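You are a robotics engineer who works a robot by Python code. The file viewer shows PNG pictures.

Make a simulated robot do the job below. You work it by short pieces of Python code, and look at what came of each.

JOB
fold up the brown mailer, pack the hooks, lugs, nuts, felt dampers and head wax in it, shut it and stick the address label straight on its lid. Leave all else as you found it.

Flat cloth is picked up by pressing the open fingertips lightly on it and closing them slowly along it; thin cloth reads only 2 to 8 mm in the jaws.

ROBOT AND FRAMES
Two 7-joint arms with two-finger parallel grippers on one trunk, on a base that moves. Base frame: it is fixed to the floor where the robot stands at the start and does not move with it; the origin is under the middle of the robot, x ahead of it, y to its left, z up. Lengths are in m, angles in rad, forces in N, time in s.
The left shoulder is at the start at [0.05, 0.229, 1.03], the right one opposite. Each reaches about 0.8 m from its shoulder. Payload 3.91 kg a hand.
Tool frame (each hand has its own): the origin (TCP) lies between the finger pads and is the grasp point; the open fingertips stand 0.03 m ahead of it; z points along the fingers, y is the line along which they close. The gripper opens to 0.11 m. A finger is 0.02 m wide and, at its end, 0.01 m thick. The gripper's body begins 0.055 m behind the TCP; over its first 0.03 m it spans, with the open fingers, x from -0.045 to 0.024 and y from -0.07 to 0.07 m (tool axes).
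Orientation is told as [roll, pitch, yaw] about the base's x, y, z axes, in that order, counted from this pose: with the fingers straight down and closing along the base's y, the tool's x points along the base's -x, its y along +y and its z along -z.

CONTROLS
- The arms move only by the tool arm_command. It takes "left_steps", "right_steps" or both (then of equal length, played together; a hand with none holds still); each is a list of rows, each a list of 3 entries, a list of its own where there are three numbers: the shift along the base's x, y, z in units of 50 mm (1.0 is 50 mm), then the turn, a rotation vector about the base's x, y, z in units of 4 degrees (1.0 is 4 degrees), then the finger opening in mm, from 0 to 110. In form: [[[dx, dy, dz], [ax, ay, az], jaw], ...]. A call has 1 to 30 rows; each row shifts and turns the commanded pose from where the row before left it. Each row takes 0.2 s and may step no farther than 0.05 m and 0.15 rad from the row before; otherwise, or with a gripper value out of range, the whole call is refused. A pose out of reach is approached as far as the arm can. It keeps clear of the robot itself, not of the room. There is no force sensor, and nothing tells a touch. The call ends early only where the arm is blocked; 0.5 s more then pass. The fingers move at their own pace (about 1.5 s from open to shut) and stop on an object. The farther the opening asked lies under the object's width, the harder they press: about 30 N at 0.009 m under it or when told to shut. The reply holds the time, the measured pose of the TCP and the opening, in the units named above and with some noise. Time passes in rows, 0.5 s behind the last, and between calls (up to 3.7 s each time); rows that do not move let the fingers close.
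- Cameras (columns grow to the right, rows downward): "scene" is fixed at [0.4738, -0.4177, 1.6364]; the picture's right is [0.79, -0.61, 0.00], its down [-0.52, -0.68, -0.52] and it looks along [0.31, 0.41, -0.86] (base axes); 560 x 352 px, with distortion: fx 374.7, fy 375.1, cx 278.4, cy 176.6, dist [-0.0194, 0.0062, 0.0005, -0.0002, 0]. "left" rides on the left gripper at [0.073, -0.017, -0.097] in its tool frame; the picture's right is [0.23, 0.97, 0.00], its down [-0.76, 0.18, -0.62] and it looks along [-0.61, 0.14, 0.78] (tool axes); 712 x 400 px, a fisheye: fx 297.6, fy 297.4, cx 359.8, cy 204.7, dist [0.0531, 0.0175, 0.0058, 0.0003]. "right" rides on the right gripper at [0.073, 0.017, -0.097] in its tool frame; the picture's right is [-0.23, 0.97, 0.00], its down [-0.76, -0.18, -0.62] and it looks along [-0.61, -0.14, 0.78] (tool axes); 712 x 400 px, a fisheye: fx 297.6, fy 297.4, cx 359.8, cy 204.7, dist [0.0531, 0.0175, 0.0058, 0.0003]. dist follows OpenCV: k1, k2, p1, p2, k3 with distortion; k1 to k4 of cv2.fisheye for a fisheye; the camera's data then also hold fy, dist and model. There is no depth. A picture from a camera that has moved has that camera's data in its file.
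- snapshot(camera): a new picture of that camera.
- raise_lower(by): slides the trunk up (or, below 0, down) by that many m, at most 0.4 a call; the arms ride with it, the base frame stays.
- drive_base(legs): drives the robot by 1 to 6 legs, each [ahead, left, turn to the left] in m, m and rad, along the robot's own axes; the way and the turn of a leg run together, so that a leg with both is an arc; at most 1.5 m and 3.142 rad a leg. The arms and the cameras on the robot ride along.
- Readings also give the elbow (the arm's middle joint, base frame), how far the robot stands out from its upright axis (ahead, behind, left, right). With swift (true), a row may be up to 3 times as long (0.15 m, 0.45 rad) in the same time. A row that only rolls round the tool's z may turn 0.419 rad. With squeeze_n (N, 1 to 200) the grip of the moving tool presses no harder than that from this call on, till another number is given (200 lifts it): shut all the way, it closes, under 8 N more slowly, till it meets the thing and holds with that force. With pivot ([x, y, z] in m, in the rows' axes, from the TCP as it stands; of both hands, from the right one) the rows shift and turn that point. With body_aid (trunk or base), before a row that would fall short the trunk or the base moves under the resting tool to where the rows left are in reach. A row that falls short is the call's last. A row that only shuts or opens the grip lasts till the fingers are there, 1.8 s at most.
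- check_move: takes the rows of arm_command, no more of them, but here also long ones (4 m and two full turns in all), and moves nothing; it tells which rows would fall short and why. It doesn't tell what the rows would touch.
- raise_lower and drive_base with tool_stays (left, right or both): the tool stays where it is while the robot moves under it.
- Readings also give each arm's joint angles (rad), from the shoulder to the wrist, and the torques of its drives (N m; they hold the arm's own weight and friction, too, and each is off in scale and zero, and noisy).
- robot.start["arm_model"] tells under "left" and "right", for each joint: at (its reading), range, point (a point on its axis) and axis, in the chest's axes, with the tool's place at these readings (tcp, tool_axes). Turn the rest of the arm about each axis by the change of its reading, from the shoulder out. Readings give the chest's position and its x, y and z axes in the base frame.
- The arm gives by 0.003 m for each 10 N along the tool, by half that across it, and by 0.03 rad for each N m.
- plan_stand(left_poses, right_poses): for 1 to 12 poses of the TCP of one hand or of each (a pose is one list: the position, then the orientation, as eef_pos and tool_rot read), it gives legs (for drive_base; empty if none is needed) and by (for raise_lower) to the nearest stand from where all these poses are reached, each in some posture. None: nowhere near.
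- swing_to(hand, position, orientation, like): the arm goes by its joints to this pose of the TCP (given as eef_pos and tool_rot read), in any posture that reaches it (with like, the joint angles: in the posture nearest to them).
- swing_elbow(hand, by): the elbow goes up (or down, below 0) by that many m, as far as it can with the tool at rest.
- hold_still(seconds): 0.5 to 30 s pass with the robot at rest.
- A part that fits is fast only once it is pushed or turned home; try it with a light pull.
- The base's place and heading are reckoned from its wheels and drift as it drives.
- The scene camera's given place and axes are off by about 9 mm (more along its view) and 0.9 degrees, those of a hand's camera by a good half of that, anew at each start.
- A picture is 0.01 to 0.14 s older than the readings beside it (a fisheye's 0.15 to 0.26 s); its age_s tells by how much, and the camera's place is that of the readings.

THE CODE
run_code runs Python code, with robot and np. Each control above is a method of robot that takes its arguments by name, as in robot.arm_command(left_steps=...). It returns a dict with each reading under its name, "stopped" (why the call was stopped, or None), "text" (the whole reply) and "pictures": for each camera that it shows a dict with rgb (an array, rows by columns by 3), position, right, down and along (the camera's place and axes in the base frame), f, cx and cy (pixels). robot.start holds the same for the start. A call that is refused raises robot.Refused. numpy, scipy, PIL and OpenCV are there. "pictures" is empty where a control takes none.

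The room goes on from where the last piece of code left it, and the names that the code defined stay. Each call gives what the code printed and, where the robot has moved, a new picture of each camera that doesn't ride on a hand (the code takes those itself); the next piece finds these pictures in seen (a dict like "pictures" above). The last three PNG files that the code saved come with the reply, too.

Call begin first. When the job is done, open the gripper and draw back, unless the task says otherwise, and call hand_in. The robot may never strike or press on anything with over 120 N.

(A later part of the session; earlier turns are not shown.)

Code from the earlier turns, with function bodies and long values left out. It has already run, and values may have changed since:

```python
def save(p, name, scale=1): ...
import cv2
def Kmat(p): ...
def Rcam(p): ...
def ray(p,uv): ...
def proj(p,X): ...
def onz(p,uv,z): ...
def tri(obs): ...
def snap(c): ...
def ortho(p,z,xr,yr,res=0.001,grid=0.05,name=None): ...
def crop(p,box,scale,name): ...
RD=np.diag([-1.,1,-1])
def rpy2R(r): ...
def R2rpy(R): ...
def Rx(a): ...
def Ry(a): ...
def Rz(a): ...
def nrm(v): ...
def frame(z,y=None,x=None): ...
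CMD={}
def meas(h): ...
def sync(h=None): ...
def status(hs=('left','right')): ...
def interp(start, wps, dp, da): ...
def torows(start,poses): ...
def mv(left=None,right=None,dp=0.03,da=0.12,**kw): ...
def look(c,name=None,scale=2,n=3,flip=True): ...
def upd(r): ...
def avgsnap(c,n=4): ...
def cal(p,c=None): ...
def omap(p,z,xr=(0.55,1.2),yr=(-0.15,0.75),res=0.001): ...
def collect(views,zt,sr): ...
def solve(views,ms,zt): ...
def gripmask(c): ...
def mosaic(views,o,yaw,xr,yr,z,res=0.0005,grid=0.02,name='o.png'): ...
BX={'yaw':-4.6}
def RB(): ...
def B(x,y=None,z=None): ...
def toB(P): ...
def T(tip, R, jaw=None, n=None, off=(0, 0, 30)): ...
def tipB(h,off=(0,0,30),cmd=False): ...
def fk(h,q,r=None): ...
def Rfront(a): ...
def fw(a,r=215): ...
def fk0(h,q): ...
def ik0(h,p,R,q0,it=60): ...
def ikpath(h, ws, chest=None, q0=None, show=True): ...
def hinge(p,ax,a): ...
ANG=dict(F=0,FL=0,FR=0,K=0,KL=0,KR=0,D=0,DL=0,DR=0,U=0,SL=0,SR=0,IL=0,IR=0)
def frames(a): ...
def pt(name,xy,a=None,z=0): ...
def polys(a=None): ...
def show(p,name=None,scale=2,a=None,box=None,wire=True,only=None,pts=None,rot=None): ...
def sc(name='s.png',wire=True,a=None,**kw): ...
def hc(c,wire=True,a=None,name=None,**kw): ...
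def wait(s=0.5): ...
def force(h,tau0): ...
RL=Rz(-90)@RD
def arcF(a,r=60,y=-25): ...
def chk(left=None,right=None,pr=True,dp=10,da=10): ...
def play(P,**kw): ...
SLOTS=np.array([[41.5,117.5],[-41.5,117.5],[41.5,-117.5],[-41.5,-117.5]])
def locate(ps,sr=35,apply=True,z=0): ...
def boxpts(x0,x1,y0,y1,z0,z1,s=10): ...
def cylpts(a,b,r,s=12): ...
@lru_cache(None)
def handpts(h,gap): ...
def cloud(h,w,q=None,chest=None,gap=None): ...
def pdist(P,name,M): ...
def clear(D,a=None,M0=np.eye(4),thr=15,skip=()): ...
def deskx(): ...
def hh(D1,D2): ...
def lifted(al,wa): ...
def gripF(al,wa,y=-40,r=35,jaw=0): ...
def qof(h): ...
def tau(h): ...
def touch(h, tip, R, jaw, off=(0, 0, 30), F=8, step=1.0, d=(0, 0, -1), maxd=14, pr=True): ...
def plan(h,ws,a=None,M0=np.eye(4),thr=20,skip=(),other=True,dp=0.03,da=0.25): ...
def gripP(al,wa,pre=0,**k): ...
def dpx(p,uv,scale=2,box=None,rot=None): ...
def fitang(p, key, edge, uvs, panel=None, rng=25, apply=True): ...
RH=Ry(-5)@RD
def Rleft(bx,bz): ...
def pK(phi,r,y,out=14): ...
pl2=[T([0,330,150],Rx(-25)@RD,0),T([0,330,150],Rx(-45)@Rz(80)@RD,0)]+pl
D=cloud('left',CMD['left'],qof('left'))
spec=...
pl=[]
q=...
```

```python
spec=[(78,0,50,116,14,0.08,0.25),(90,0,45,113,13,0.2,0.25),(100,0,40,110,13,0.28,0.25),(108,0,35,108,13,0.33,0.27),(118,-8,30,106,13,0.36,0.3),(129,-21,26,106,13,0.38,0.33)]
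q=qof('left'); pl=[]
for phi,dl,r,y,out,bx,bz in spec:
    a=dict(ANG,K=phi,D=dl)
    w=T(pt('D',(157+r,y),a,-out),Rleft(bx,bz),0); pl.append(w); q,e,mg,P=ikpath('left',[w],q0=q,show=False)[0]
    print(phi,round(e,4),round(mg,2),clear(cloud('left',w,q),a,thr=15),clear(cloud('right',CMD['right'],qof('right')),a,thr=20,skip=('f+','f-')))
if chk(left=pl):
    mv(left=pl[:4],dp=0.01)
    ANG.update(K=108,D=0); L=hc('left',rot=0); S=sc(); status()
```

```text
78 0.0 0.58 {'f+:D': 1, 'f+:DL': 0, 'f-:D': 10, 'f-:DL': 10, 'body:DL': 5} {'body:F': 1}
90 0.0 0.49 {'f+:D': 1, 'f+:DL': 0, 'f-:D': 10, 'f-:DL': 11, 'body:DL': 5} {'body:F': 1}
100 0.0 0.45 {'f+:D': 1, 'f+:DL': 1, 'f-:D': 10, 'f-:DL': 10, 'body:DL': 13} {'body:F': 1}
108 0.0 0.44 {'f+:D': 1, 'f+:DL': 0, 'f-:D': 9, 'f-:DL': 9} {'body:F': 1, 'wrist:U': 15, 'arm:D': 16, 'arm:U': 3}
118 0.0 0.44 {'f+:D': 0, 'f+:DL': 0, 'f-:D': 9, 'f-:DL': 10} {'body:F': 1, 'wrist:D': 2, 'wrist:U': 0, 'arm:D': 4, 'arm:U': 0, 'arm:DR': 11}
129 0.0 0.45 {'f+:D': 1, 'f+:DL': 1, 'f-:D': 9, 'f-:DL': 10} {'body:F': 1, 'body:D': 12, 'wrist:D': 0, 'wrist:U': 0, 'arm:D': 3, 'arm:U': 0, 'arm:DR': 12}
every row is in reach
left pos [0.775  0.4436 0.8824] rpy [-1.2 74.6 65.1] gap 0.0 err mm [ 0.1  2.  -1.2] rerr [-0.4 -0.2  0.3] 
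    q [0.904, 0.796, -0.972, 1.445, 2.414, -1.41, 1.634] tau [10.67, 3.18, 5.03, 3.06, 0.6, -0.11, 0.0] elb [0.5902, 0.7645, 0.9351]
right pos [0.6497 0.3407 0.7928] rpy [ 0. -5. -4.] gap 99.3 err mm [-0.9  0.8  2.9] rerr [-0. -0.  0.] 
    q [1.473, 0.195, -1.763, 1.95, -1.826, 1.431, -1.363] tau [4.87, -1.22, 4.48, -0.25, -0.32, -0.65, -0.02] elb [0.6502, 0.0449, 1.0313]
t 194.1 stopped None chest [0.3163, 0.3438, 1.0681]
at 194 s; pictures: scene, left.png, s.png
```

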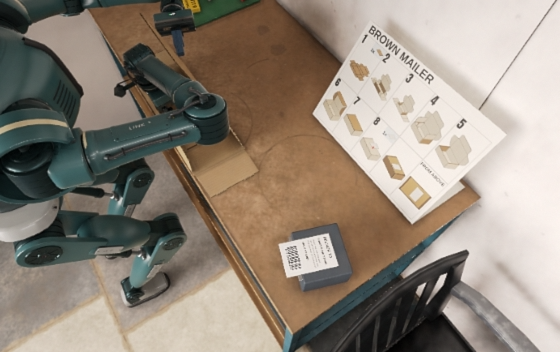

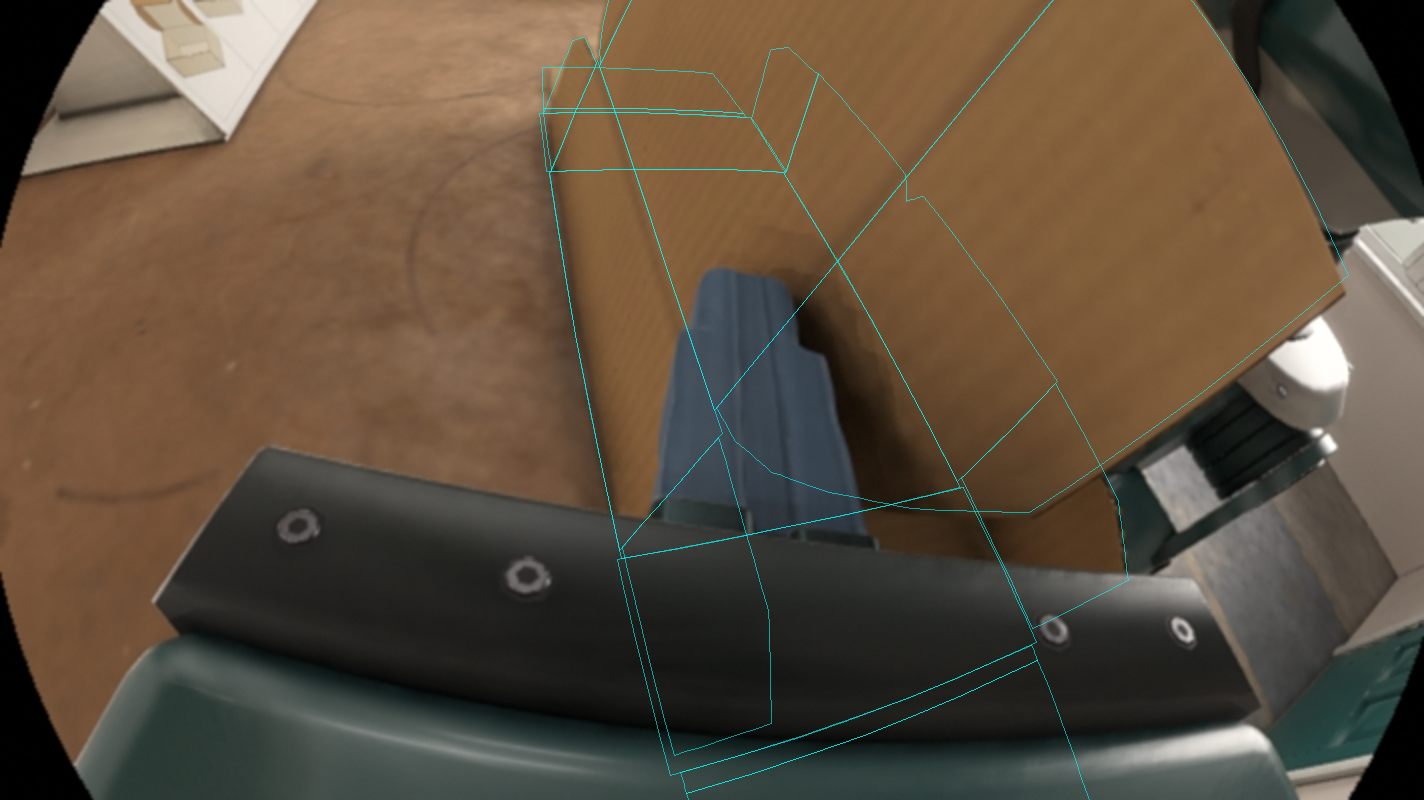

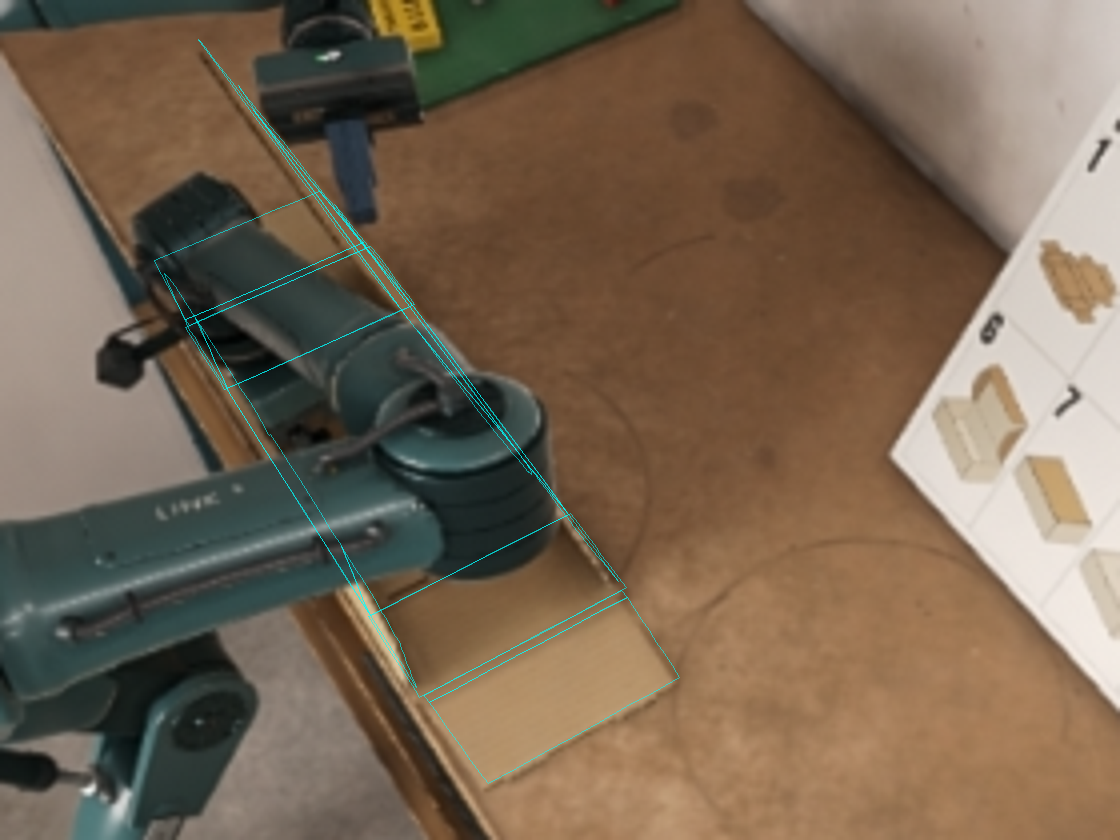

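```python
def wK(phi,dl,r,y,out,bx,bz): return T(pt('D',(157+r,y),dict(ANG,K=phi,D=dl),-out),Rleft(bx,bz),0)
tl0=tau('left')
mv(left=[wK(118,-12,28,106,12,0.36,0.3),wK(125,-20,24,106,12,0.38,0.32),wK(130,-26,22,106,12,0.38,0.33)],dp=0.006); wait(1); print(force('left',tl0))
ANG.update(K=130,D=-26); L=hc('left',rot=0,name='l1.png')
mv(left=[wK(118,-12,28,106,13,0.36,0.3),wK(105,0,35,108,14,0.33,0.27),wK(88,0,40,112,18,0.2,0.25),T([115,200,140],Rleft(0.15,0.3),0)],dp=0.01); wait(1)
ANG.update(K=90,D=0); L=hc('left',rot=0); S=sc()
```

```text
[-4.037  -0.2779 -6.2441]
at 203 s; pictures: scene, l1.png, left.png, s.png
```

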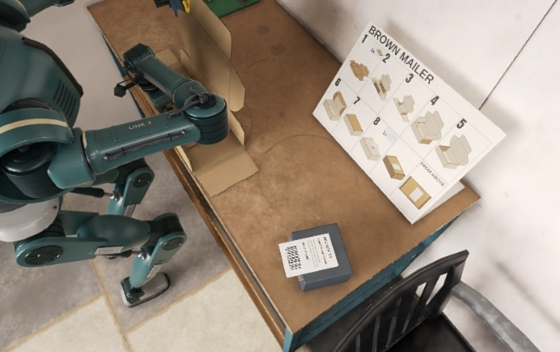

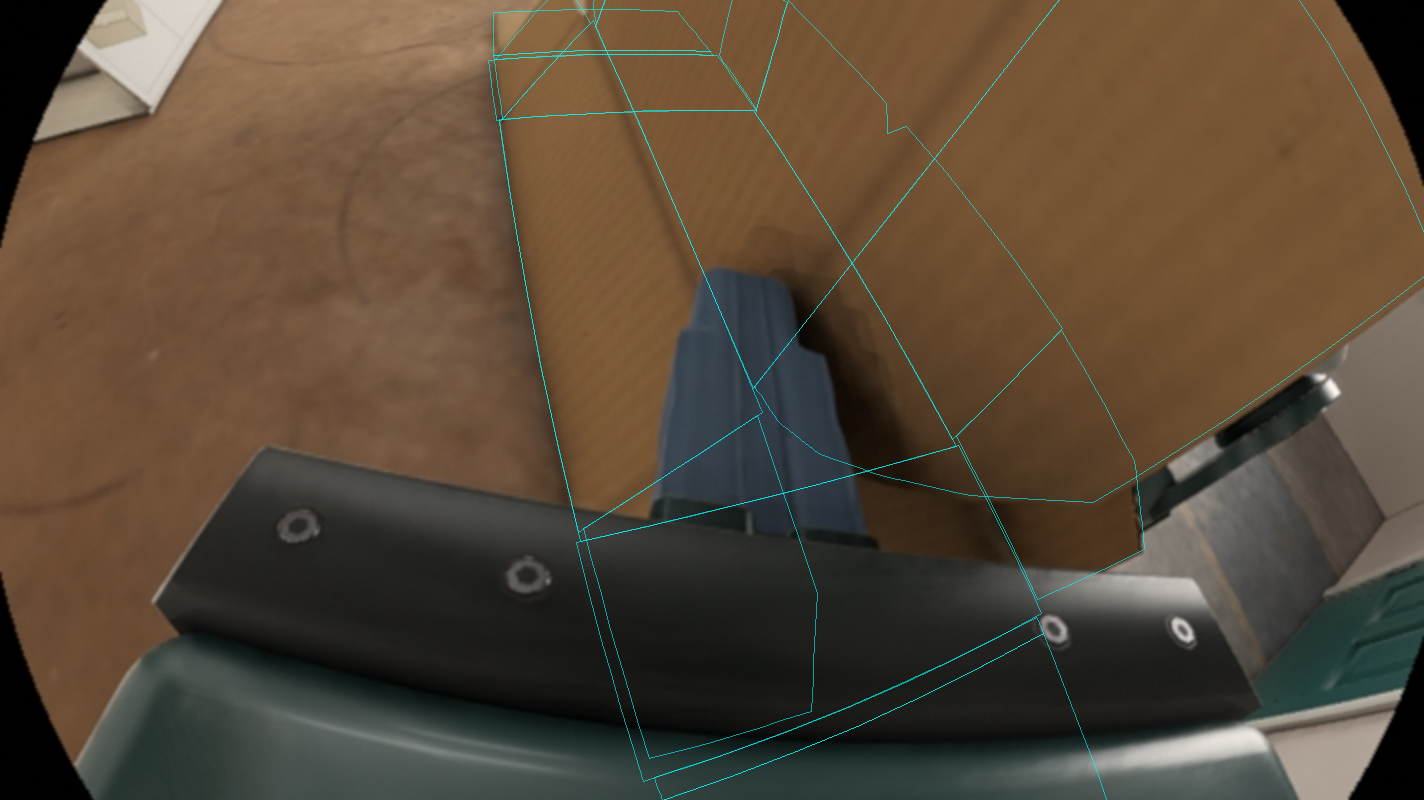

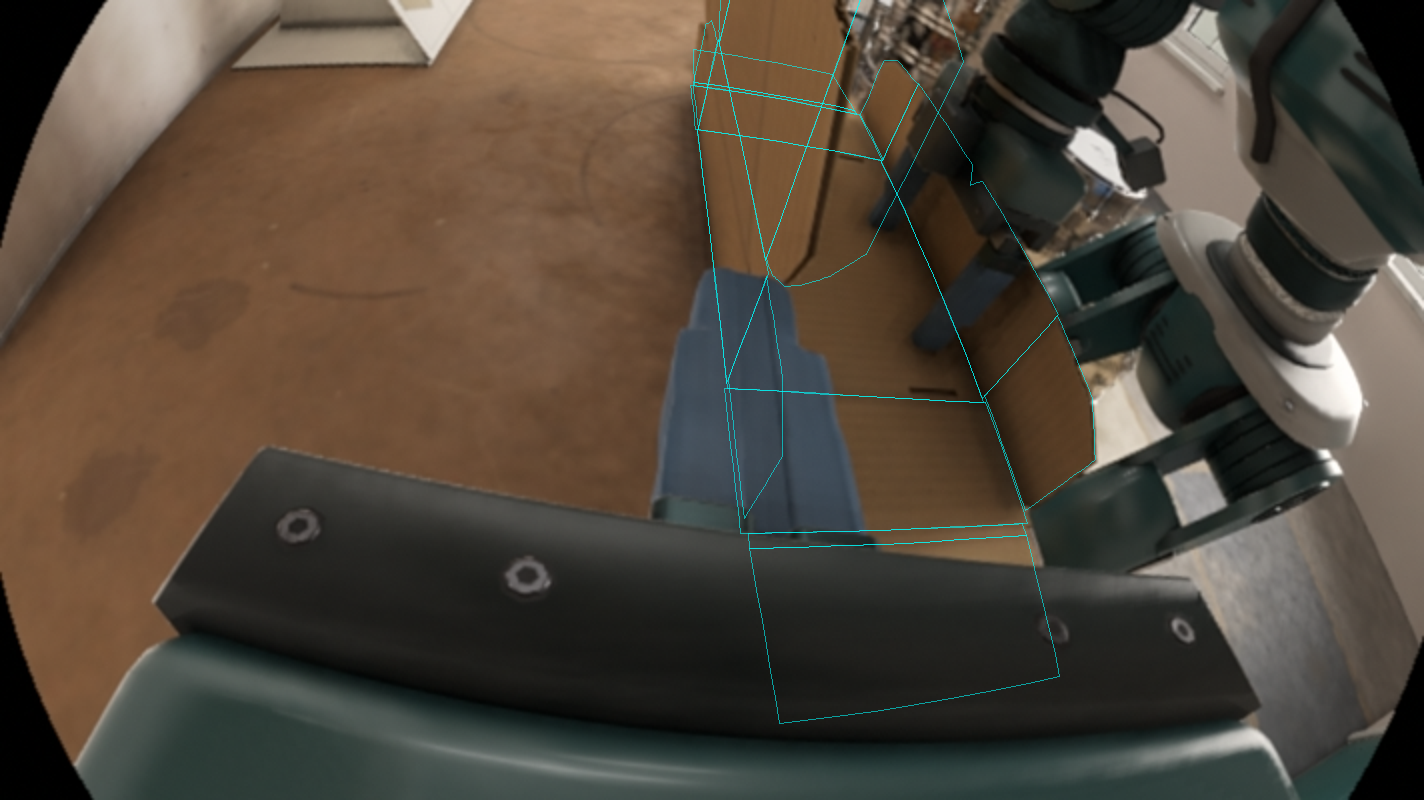

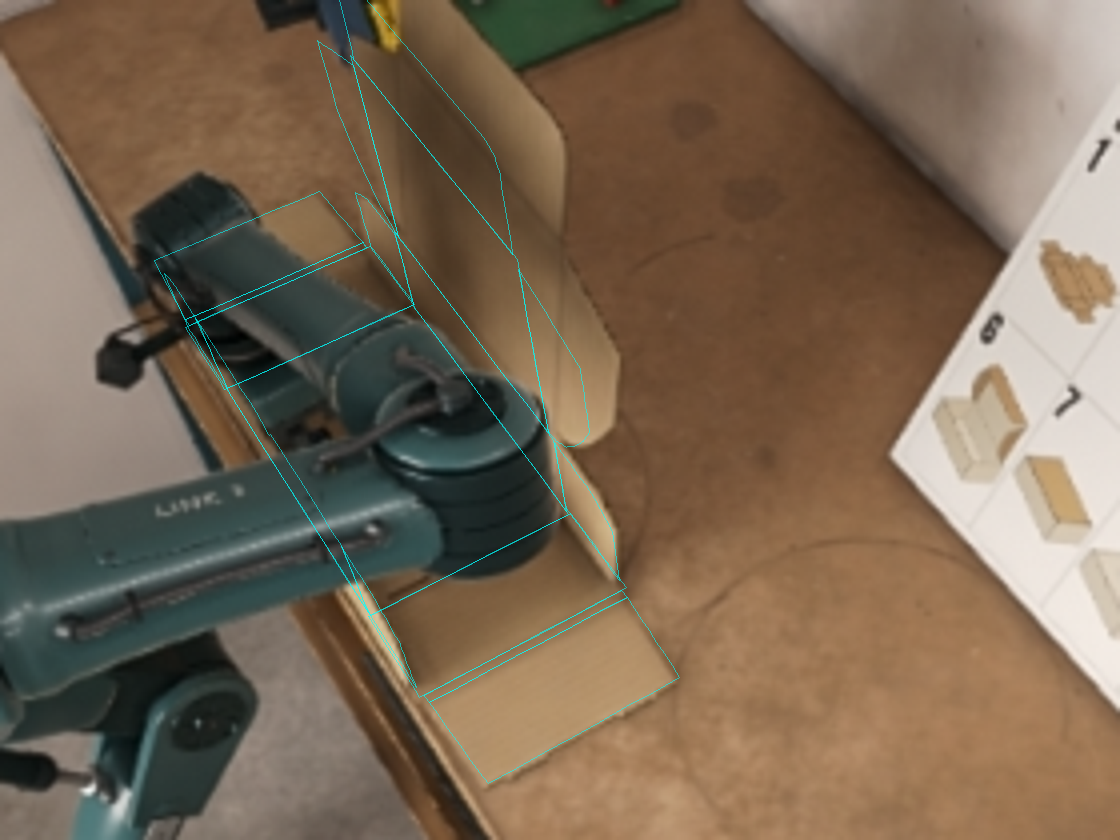

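```python
pl=[T([90,280,150],Rleft(0.0,0.5),0),T([40,280,110],Rx(-40)@Rz(60)@RD,60),T([40,280,90],Rx(-40)@RD,110)]
ANG.update(K=87,D=-7)
if plan('left',pl): mv(left=pl)
wait(); L=hc('left',rot=90); S=sc()
```

```text
every row is in reach
at 207 s; pictures: scene, left.png, s.png
```

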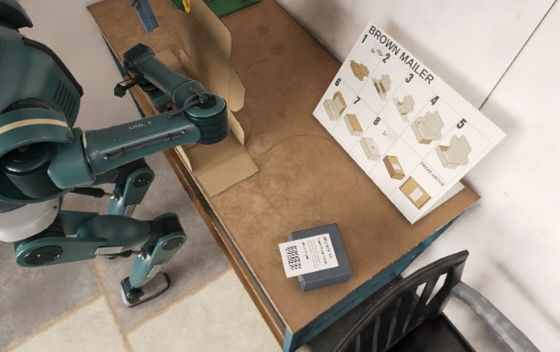

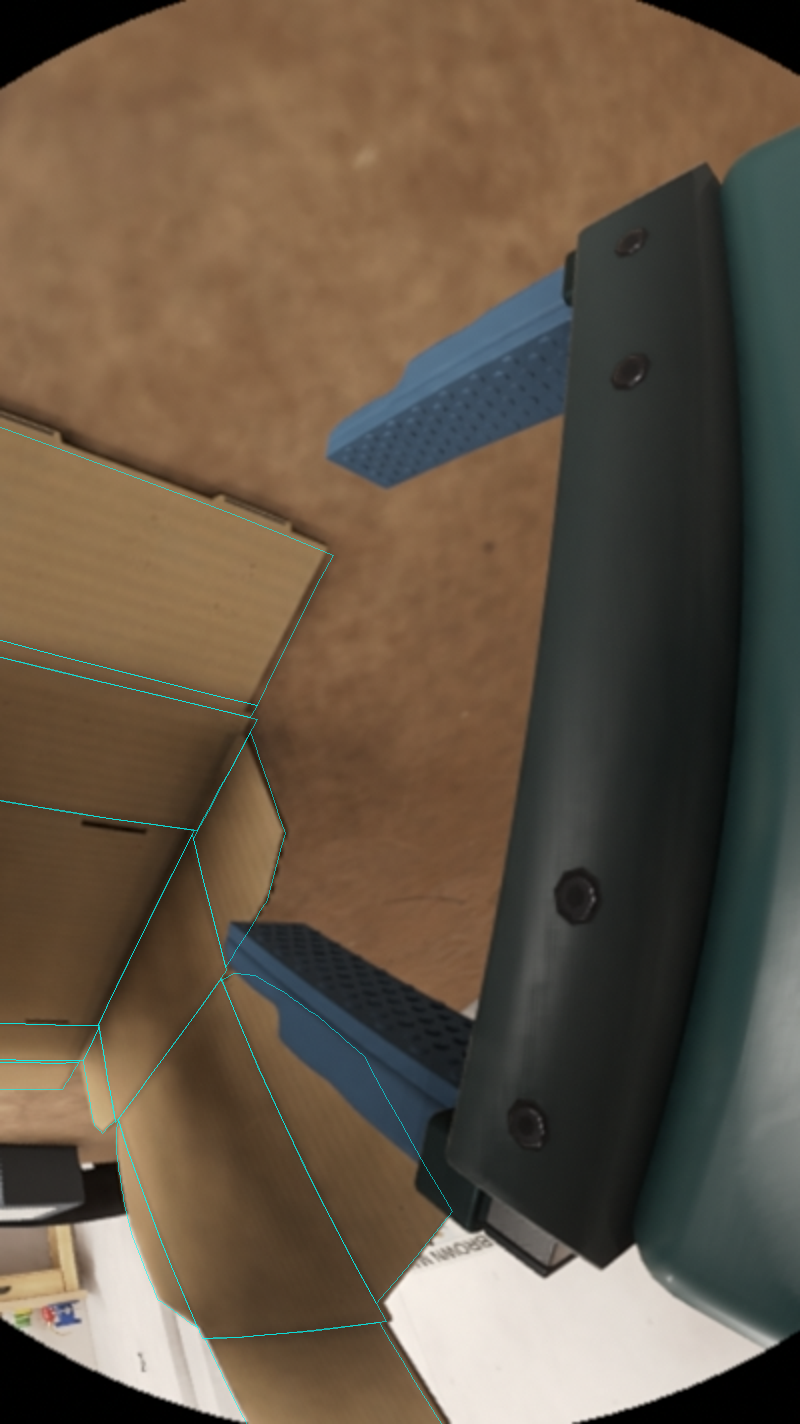

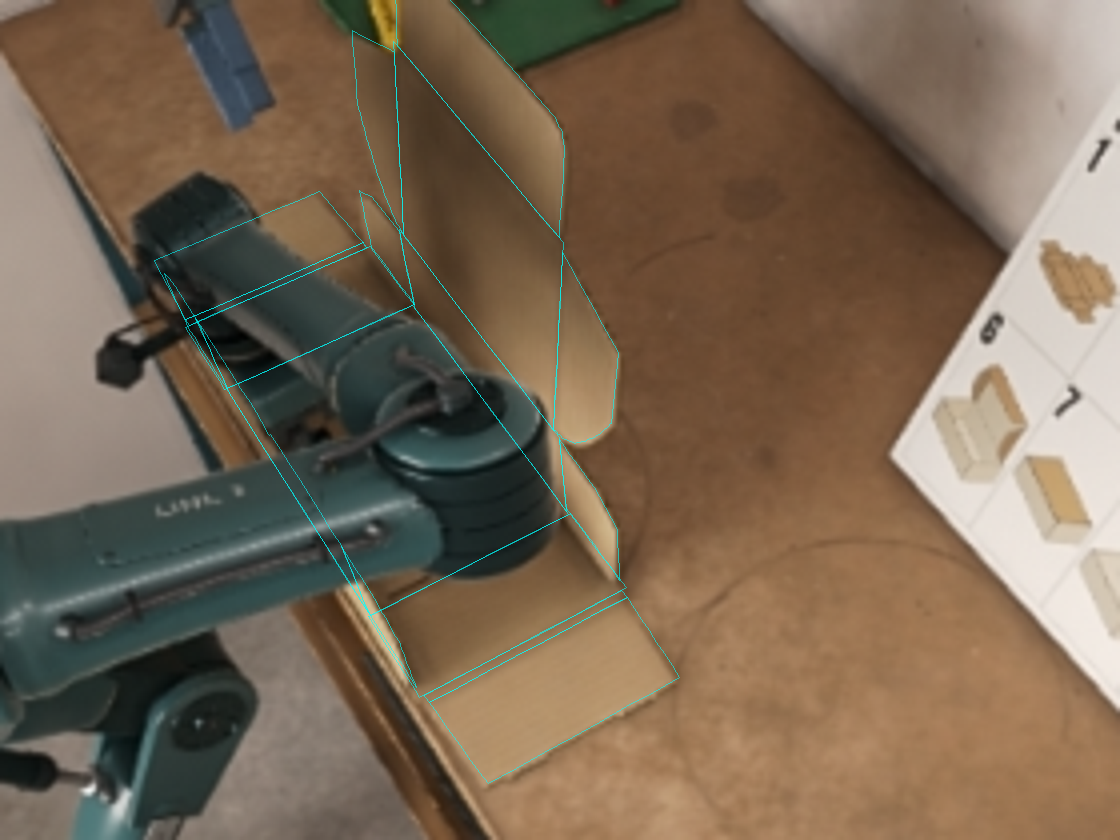

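```python
mv(right=T([-48,25,25],RH,100),dp=0.012)
mv(right=T([-30,-60,25],RD,70),dp=0.02)
touch('right',[-30,-60,5],RD,70,F=9,step=1.5)
mv(left=T([0,200,100],Rx(-10)@RL,110)); wait()
L=avgsnap('left'); R=avgsnap('right'); locate([L,R],8); show(L,'left.png')
def cang(h,w,key,lo,hi,a=None,parts=('f+','f-'),panel=None):
    # smallest hinge angle (from hi downward) at which the panel is still clear of the hand
    D=cloud(h,w); P=np.concatenate([D[k] for k in parts]); a=dict(a or ANG)
    for v in np.arange(hi,lo,-0.5):
        a[key]=v
        if pdist(P,panel or key,frames(a)[panel or key])<2.2: return v
    return None
def earpt(wall,s,beta,rho,out,z):
    b=np.radians(beta); sx=-1 if wall=='F' else 1
    return [sx*(79-rho*np.sin(b)+out*np.cos(b)),s*(120.7+rho*np.cos(b)+out*np.sin(b)),z]
RE=Rx(-8)@RL
plF=[T([-112,175,100],RE,0),T([-112,175,25],RE,0)]+[T(earpt('F',1,b,50,17,25),RE,0) for b in (0,20,40,60,80,100,118,135)]
print([cang('left',w,'FL',-20,170) for w in plF[1:]])
plan('left',plF,dict(ANG,FL=0),thr=10,skip=(('f+','FL'),('f-','FL')))
```

```text
s 3.0 f -0.7 lag -2.2;  s 4.5 f -0.4 lag -0.9;  s 6.0 f 2.1 lag 0.6;  s 7.5 f 7.5 lag 2.1;  s 9.0 f 9.5 lag 3.5; -> [-31.  -59.1  -0.5]
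left [ 41.5 117.5] [-1.5  0.5] 0.95
left [-41.5 117.5] [-3.  0.] 0.94
right [ 41.5 117.5] [-2.5 -0.5] 0.94
shift [-2.3333  0.    ] turn 0.0
[np.float64(-11.0), np.float64(3.5), np.float64(24.5), np.float64(43.5), np.float64(60.5), np.float64(78.0), np.float64(97.5), np.float64(118.5), np.float64(138.5)]
2 [-83. 181. 100.] ik 0.000 mg 0.07 {} 
3 [-112.  175.  100.] ik 0.011 mg 0.00 {} 
4 [-112.  175.   75.] ik 0.011 mg 0.00 {} 
5 [-112.  175.   50.] ik 0.007 mg 0.00 {} 
6 [-112.  175.   25.] ik 0.000 mg 0.00 {} 
7 [-96. 171.  25.] ik 0.000 mg 0.06 {} 
left hand would fall short: row 1, 2 (row 1: joint 4 at its end (1 is at the shoulder); short by 0.009 m and 0.0 rad; another posture of the arm reaches the last pose; with body_aid the robot looks for a place from which the rows are in reach)
at 217 s; pictures: scene, left.png
```

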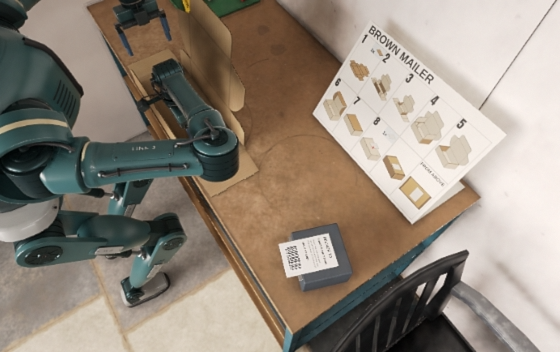

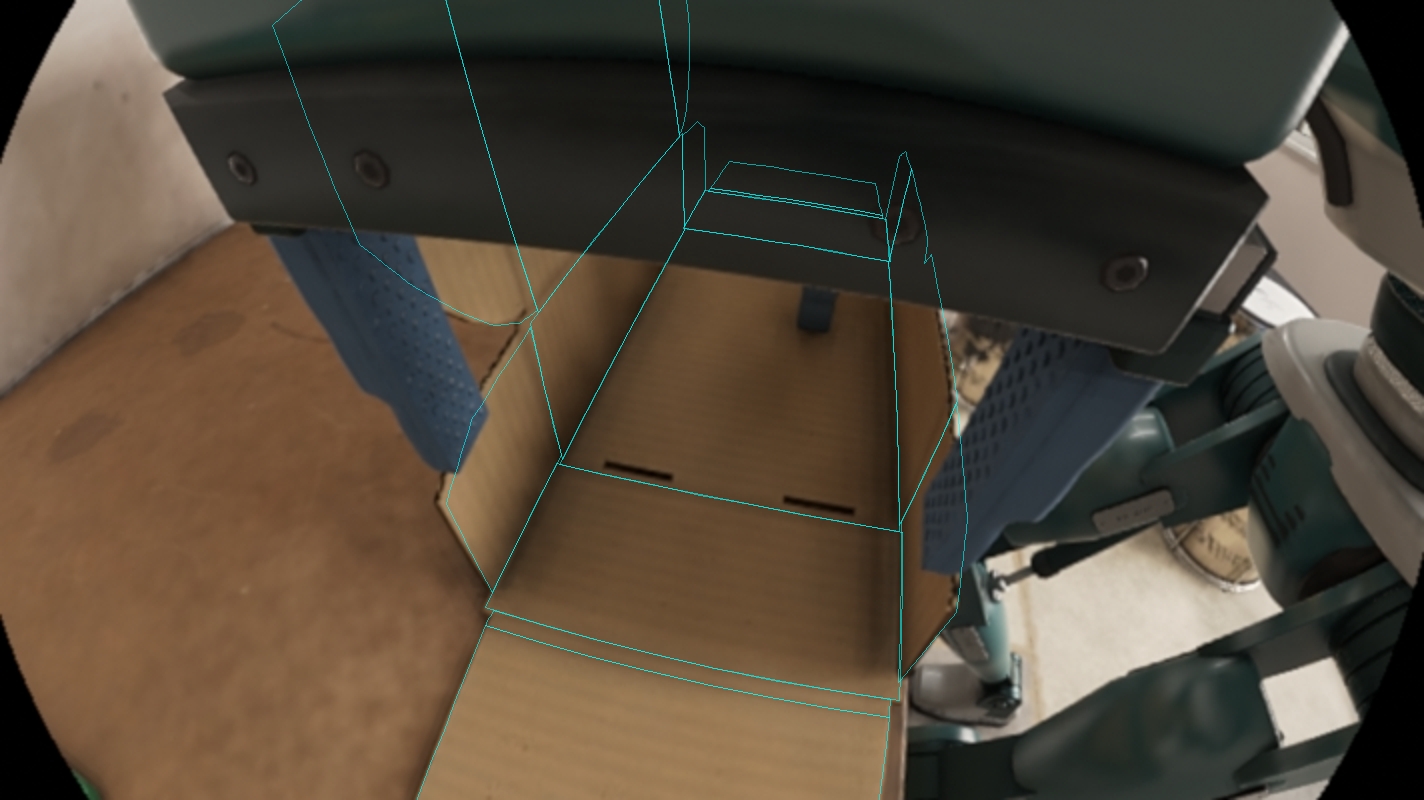

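```python
ANG.update(K=85,D=-5,F=91)
mv(right=T([-30,-60,25],RD,70),dp=0.015)
r=upd(robot.raise_lower(by=0.085)); print(toB(r['chest position']))
mv(right=T([-30,-60,15],RD,70),dp=0.02)
touch('right',[-30,-60,5],RD,70,F=9,step=1.5)
mv(left=T([-30,190,120],RE,0))
plF=[T([-110,175,100],RE,0),T([-110,175,25],RE,0)]+[T(earpt('F',1,b,50,17,25),RE,0) for b in (0,20,40,60,80,100,116,131)]
print([cang('left',w,'FL',-20,170) for w in plF[1:]])
if plan('left',plF,dict(ANG,FL=0),thr=10,skip=(('f+','FL'),('f-','FL'))):
    mv(left=plF[:2],dp=0.02); mv(left=plF[2:],dp=0.008); wait(1)
    ANG['FL']=134; L=hc('left',name='l1.png')
    mv(left=[T(earpt('F',1,b,50,17,25),RE,0) for b in (116,100,75)]+[T([-20,175,100],RE,0)],dp=0.012); 
    mv(left=T([0,175,110],Rx(-5)@RL,110)); wait(1)
    ANG['FL']=92; L=hc('left')
```

```text
[-381.6683    5.9779  388.8   ]
  s 3.0 f 0.6 lag 0.1;  s 4.5 f -1.5 lag -1.8;  s 6.0 f 0.8 lag 0.8;  s 7.5 f 5.2 lag 2.1;  s 9.0 f 8.1 lag 3.6;  s 10.5 f 12.9 lag 5.0; -> [-29.  -59.4  -0.5]
[np.float64(-10.5), np.float64(2.5), np.float64(24.0), np.float64(43.0), np.float64(60.0), np.float64(78.0), np.float64(97.5), np.float64(116.5), np.float64(135.0)]
2 [-110.  175.  100.] ik 0.000 mg 0.02 {} 
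3 [-110.  175.   75.] ik 0.000 mg 0.05 {} 
every row is in reach
at 240 s; pictures: scene, l1.png, left.png
```

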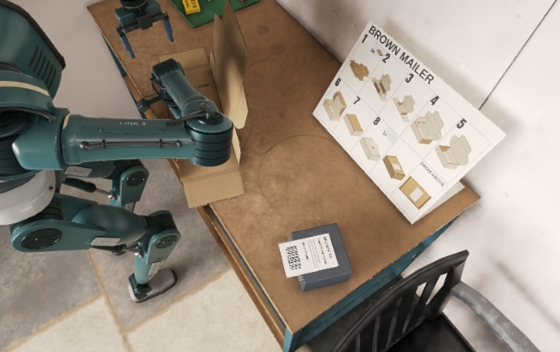

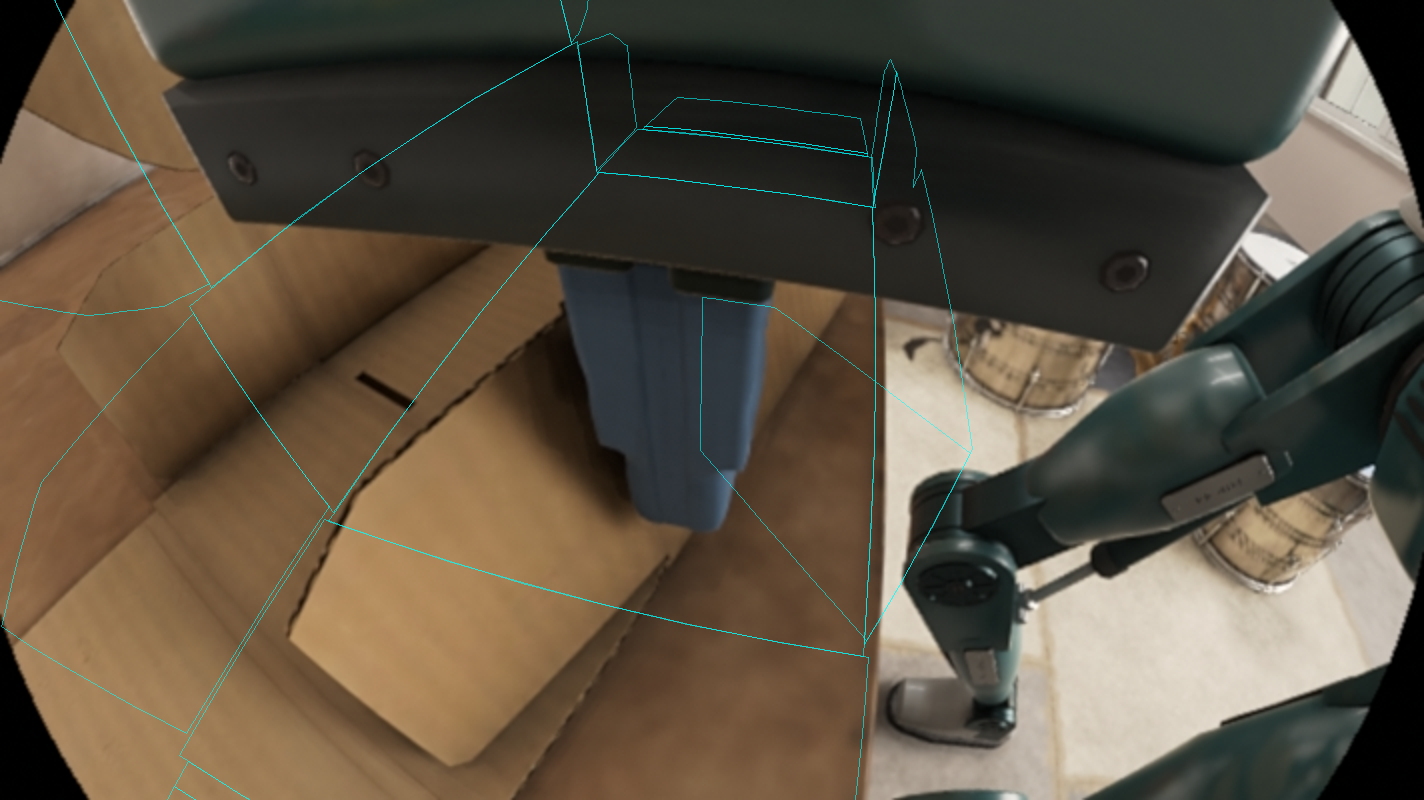

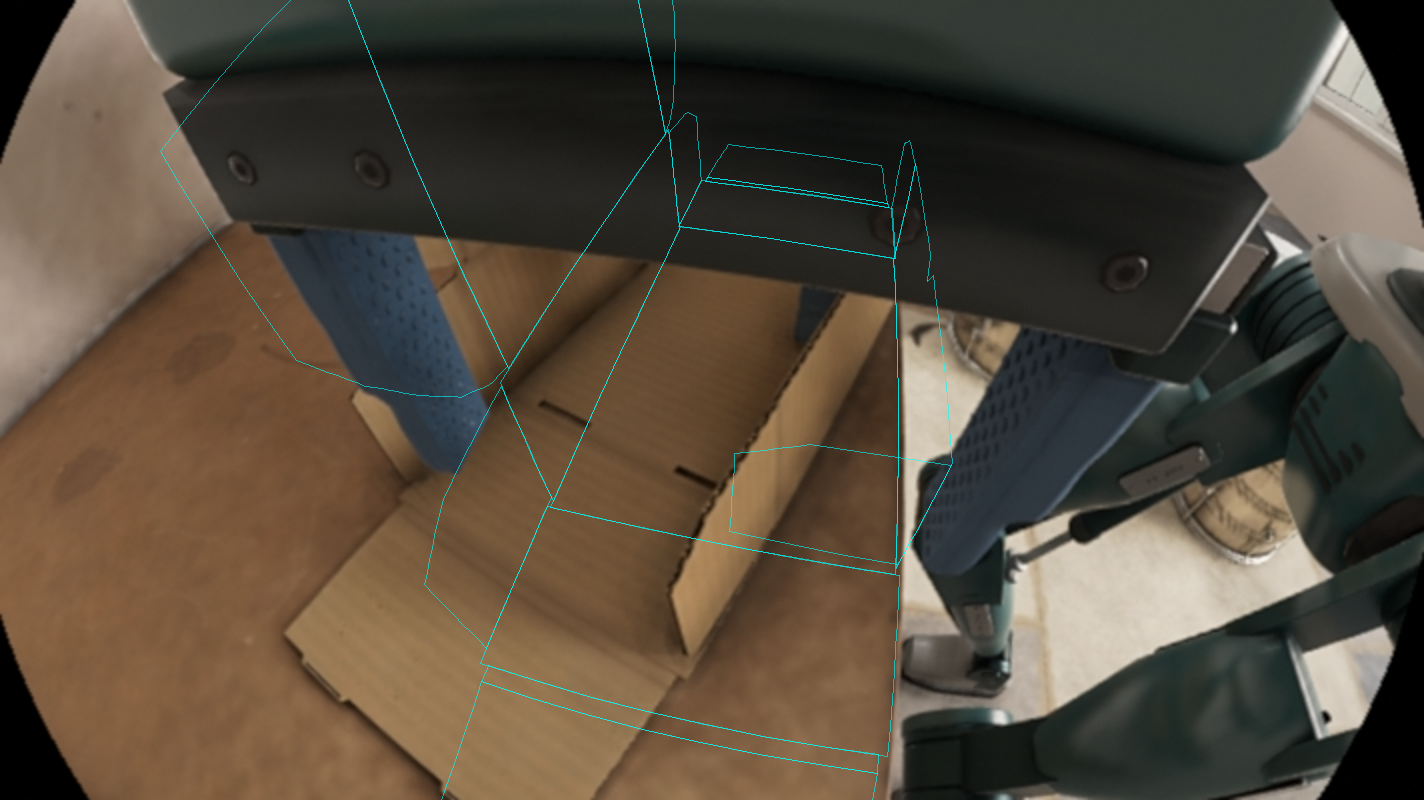

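```python
BX0=dict(o=BX['o'].copy(),yaw=BX['yaw'])
def pick(p,uv,z=0,**k): return toB(onz(cal(p),dpx(p,uv,**k),BX['o'][2]+z/1000))
def fit2d(model,found):
    A=np.array(model,float)[:,:2];Bq=np.array(found)[:,:2]
    a0,b0=A.mean(0),Bq.mean(0); H=(A-a0).T@(Bq-b0); th=np.degrees(np.arctan2(H[0,1]-H[1,0],H[0,0]+H[1,1])); t=b0-Rz(th)[:2,:2]@a0
    print('shift',t,'turn',th,'res',np.linalg.norm(A@Rz(th)[:2,:2].T+t-Bq,axis=1).round(1)); BX['o']=B(t[0],t[1],0); BX['yaw']+=th
mv(right=(CMD['right'][0]+[0,0,0.02],None,None),dp=0.01); mv(right=(CMD['right'][0]+[0,0,0.1],None,None),dp=0.02); wait()
L=avgsnap('left'); R=avgsnap('right')
fit2d([(57.5,117.5),(-25.5,117.5),(73,284.5)],pick(L,[(541,403),(677,468),(286,635)]))
locate([L,R],8); ANG['FL']=15
show(L,'left.png'); show(R,'right.png'); S=sc()
```

```text
shift [ 18.5813 -30.3606] turn -16.831886549313296 res [0.4 1.2 1.3]
left [ 41.5 117.5] [ 1. -1.] 0.92
left [-41.5 117.5] [ 5. -1.] 0.73
right [ 41.5 117.5] [-1.  -0.5] 0.91
right [-41.5 117.5] [ 3.5 -0.5] 0.74
right [ -41.5 -117.5] [ 4.5 -0.5] 0.73
shift [ 3.1941 -0.6275] turn 0.48311112511388915
at 243 s; pictures: scene, left.png, right.png, s.png
```

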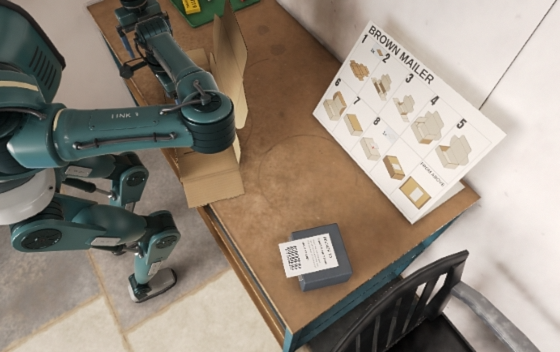

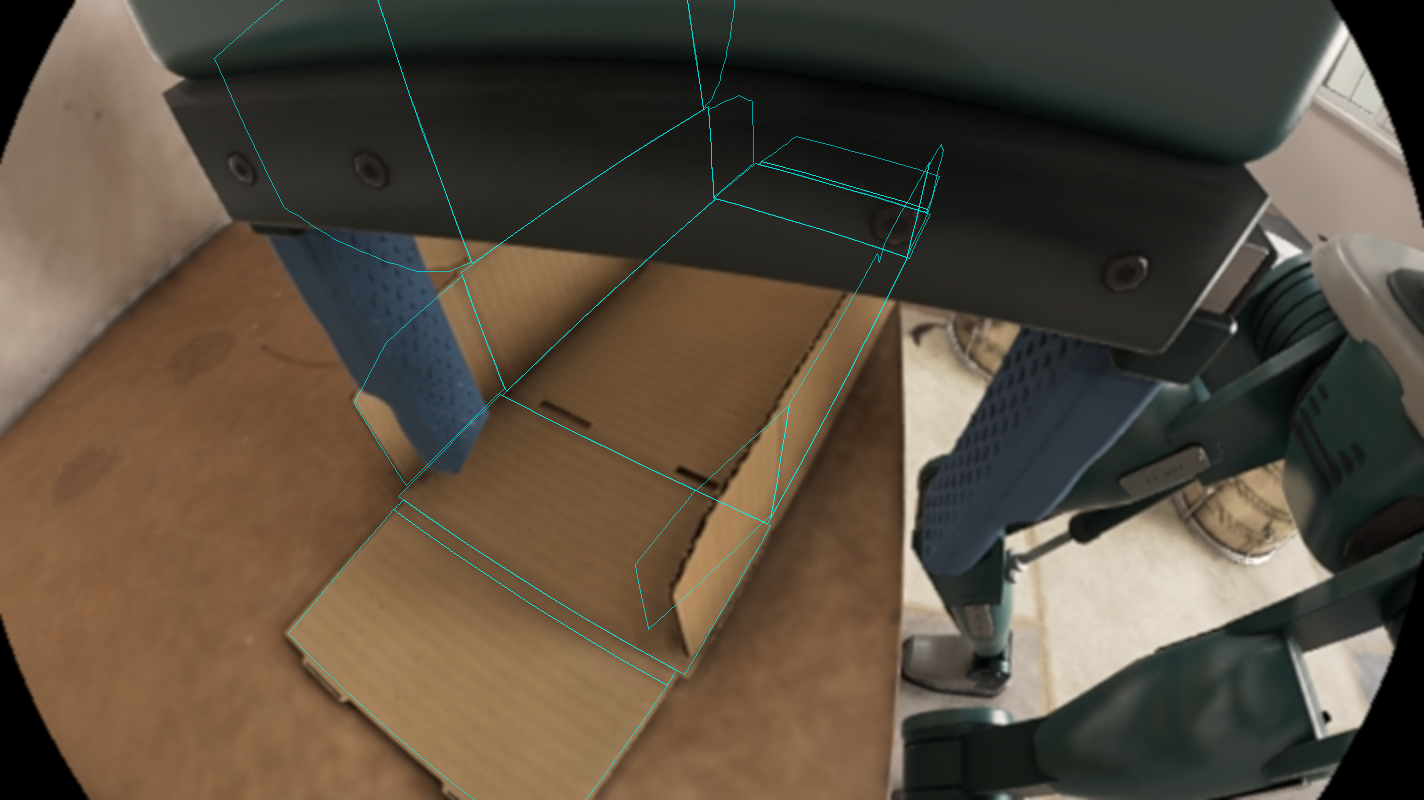

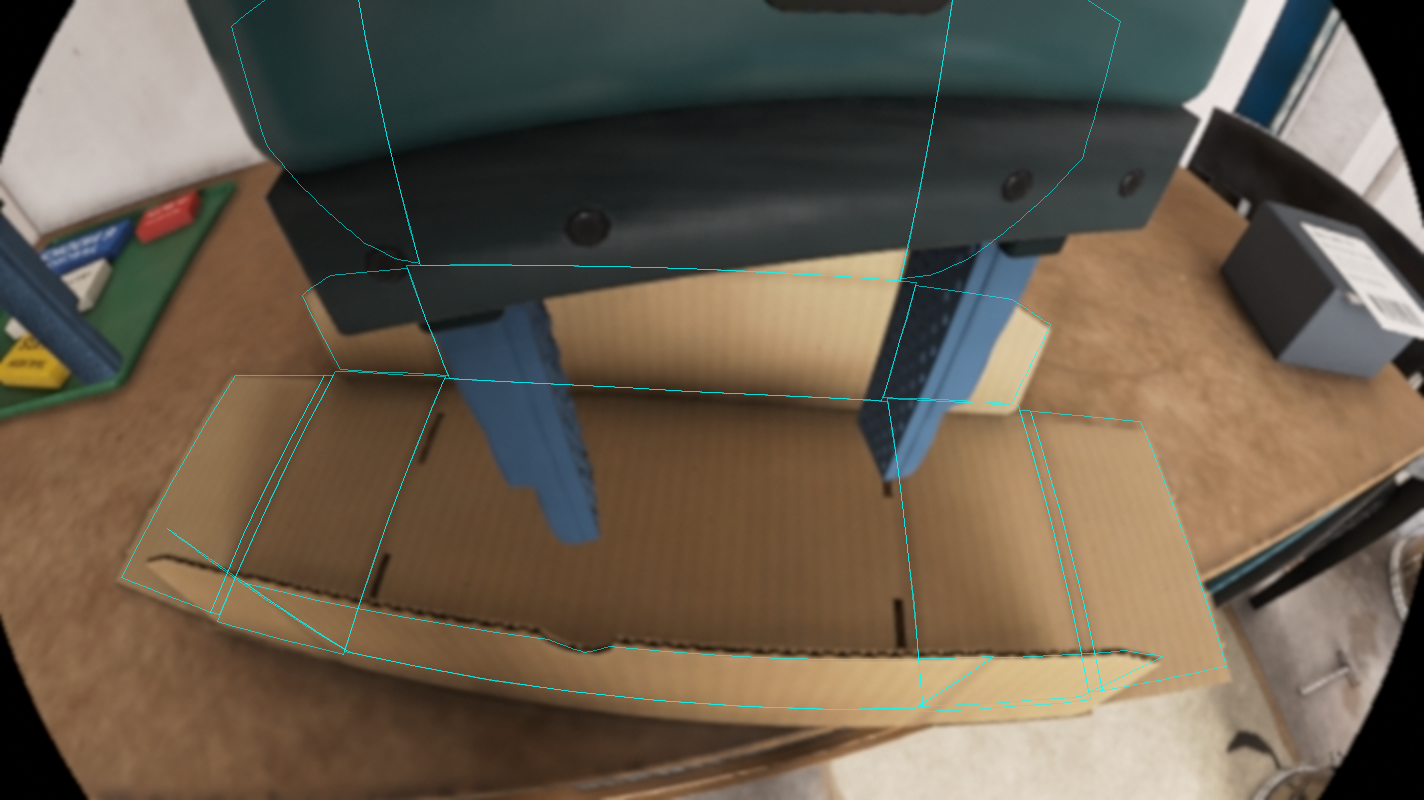

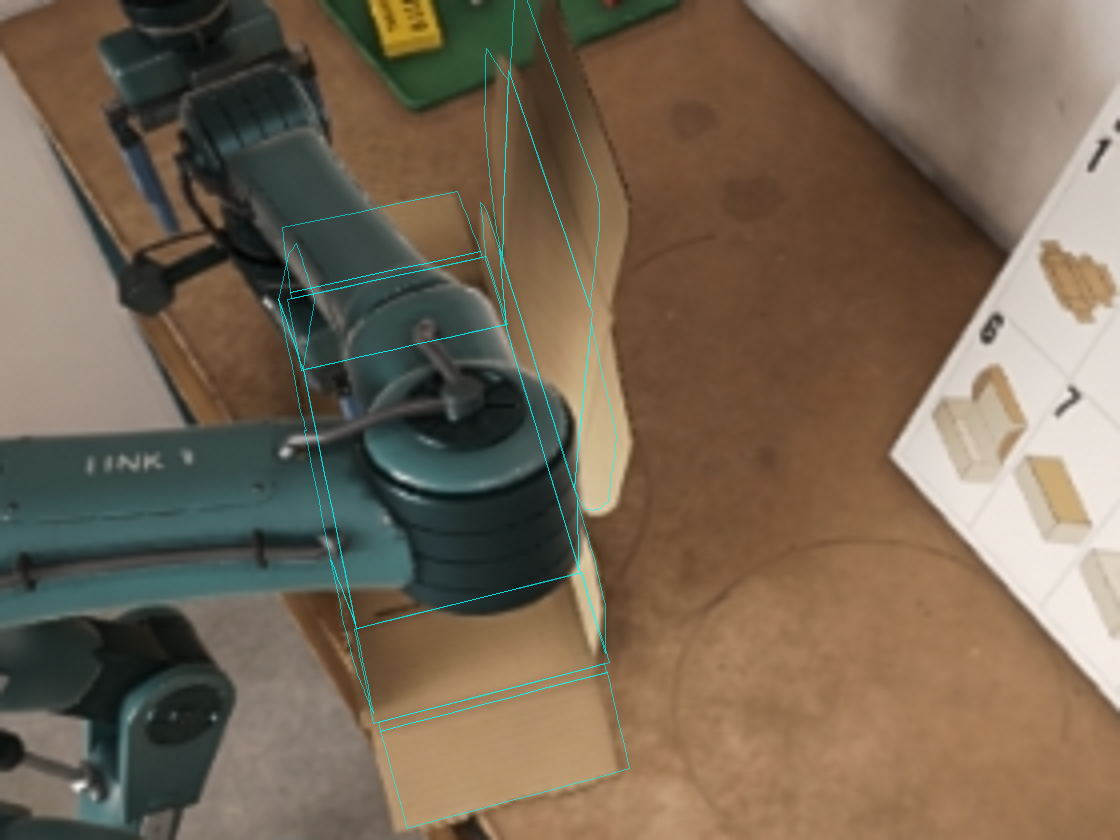

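```python
BX['o']=B(-2.5,0,0); BX['yaw']-=0.5
ANG.update(FL=3,D=-9,F=90)
mv(left=T([-20,300,150],Rx(-5)@RL,110))
pr=[T([-60,-30,130],Rz(-45)@RD,50),T([-78,-20,110],Rz(-90)@RD,50),gripF(0,90,y=-20,jaw=50)]
plan('right',pr,thr=10); mv(right=pr,dp=0.02)
mv(right=(None,None,0)); wait()
BX.update(o=BX0['o'].copy(),yaw=-4.4); BX['o']=B(8,0,0)
w=gripF(0,90,y=-20); mv(right=[(w[0]+[0,0,0.002],w[1],0),w],dp=0.008,da=0.04)
mv(right=(None,None,40)); mv(right=[T([-78,-20,110],Rz(-90)@RD,40),T([-20,-12,110],RD,110)],dp=0.025)
mv(left=T([0,230,100],Rx(-20)@RL,110)); wait()
import re,inspect
def locate(ps,sr=35,apply=True,z=0,thr=0.86):
    A=[];Bq=[]
    for p in ps:
        im=np.array(mosaic([p],BX['o'][:2],BX['yaw'],(-0.14,0.14),(-0.18,0.18),BX['o'][2]+z/1000,res=0.0005,grid=0,name=None)).astype(np.float32)
        g=np.log(im[...,0]+5); Tm=np.zeros((90,30),np.float32); Tm[13:78,11:20]=-1; Tm=cv2.GaussianBlur(Tm,(0,0),1.5)
        cc=cv2.matchTemplate(g,Tm,cv2.TM_CCOEFF_NORMED)
        for s in SLOTS:
            r0=int((140-s[0])*2-45);c0=int((180-s[1])*2-15); sub=cc[max(0,r0-2*sr):r0+2*sr+1,max(0,c0-2*sr):c0+2*sr+1]
            a,b=np.unravel_index(sub.argmax(),sub.shape)
            if sub[a,b]>thr:
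                f=np.array([140-(max(0,r0-2*sr)+a+45)/2,180-(max(0,c0-2*sr)+b+15)/2]); A.append(s);Bq.append(f); print(p['cam'],s,f-s,round(float(sub[a,b]),2))
    if len(set(map(tuple,A)))<2: print('not found'); return
    if apply: fit2d(A,Bq)
L=avgsnap('left'); R=avgsnap('right'); locate([L,R],12); show(L,'left.png'); show(R,'right.png')
```

```text
every row is in reach
left [ 41.5 117.5] [-1.5  0. ] 0.95
left [-41.5 117.5] [-3.   0.5] 0.93
right [-41.5 117.5] [-2.5  0. ] 0.95
right [  41.5 -117.5] [-2.5 -0.5] 0.93
right [ -41.5 -117.5] [-3.5  0. ] 0.95
shift [-2.6722 -0.0254] turn -0.1759017266786257 res [0.8 0.8 0.2 0.6 0.5]
at 260 s; pictures: scene, left.png, right.png
```

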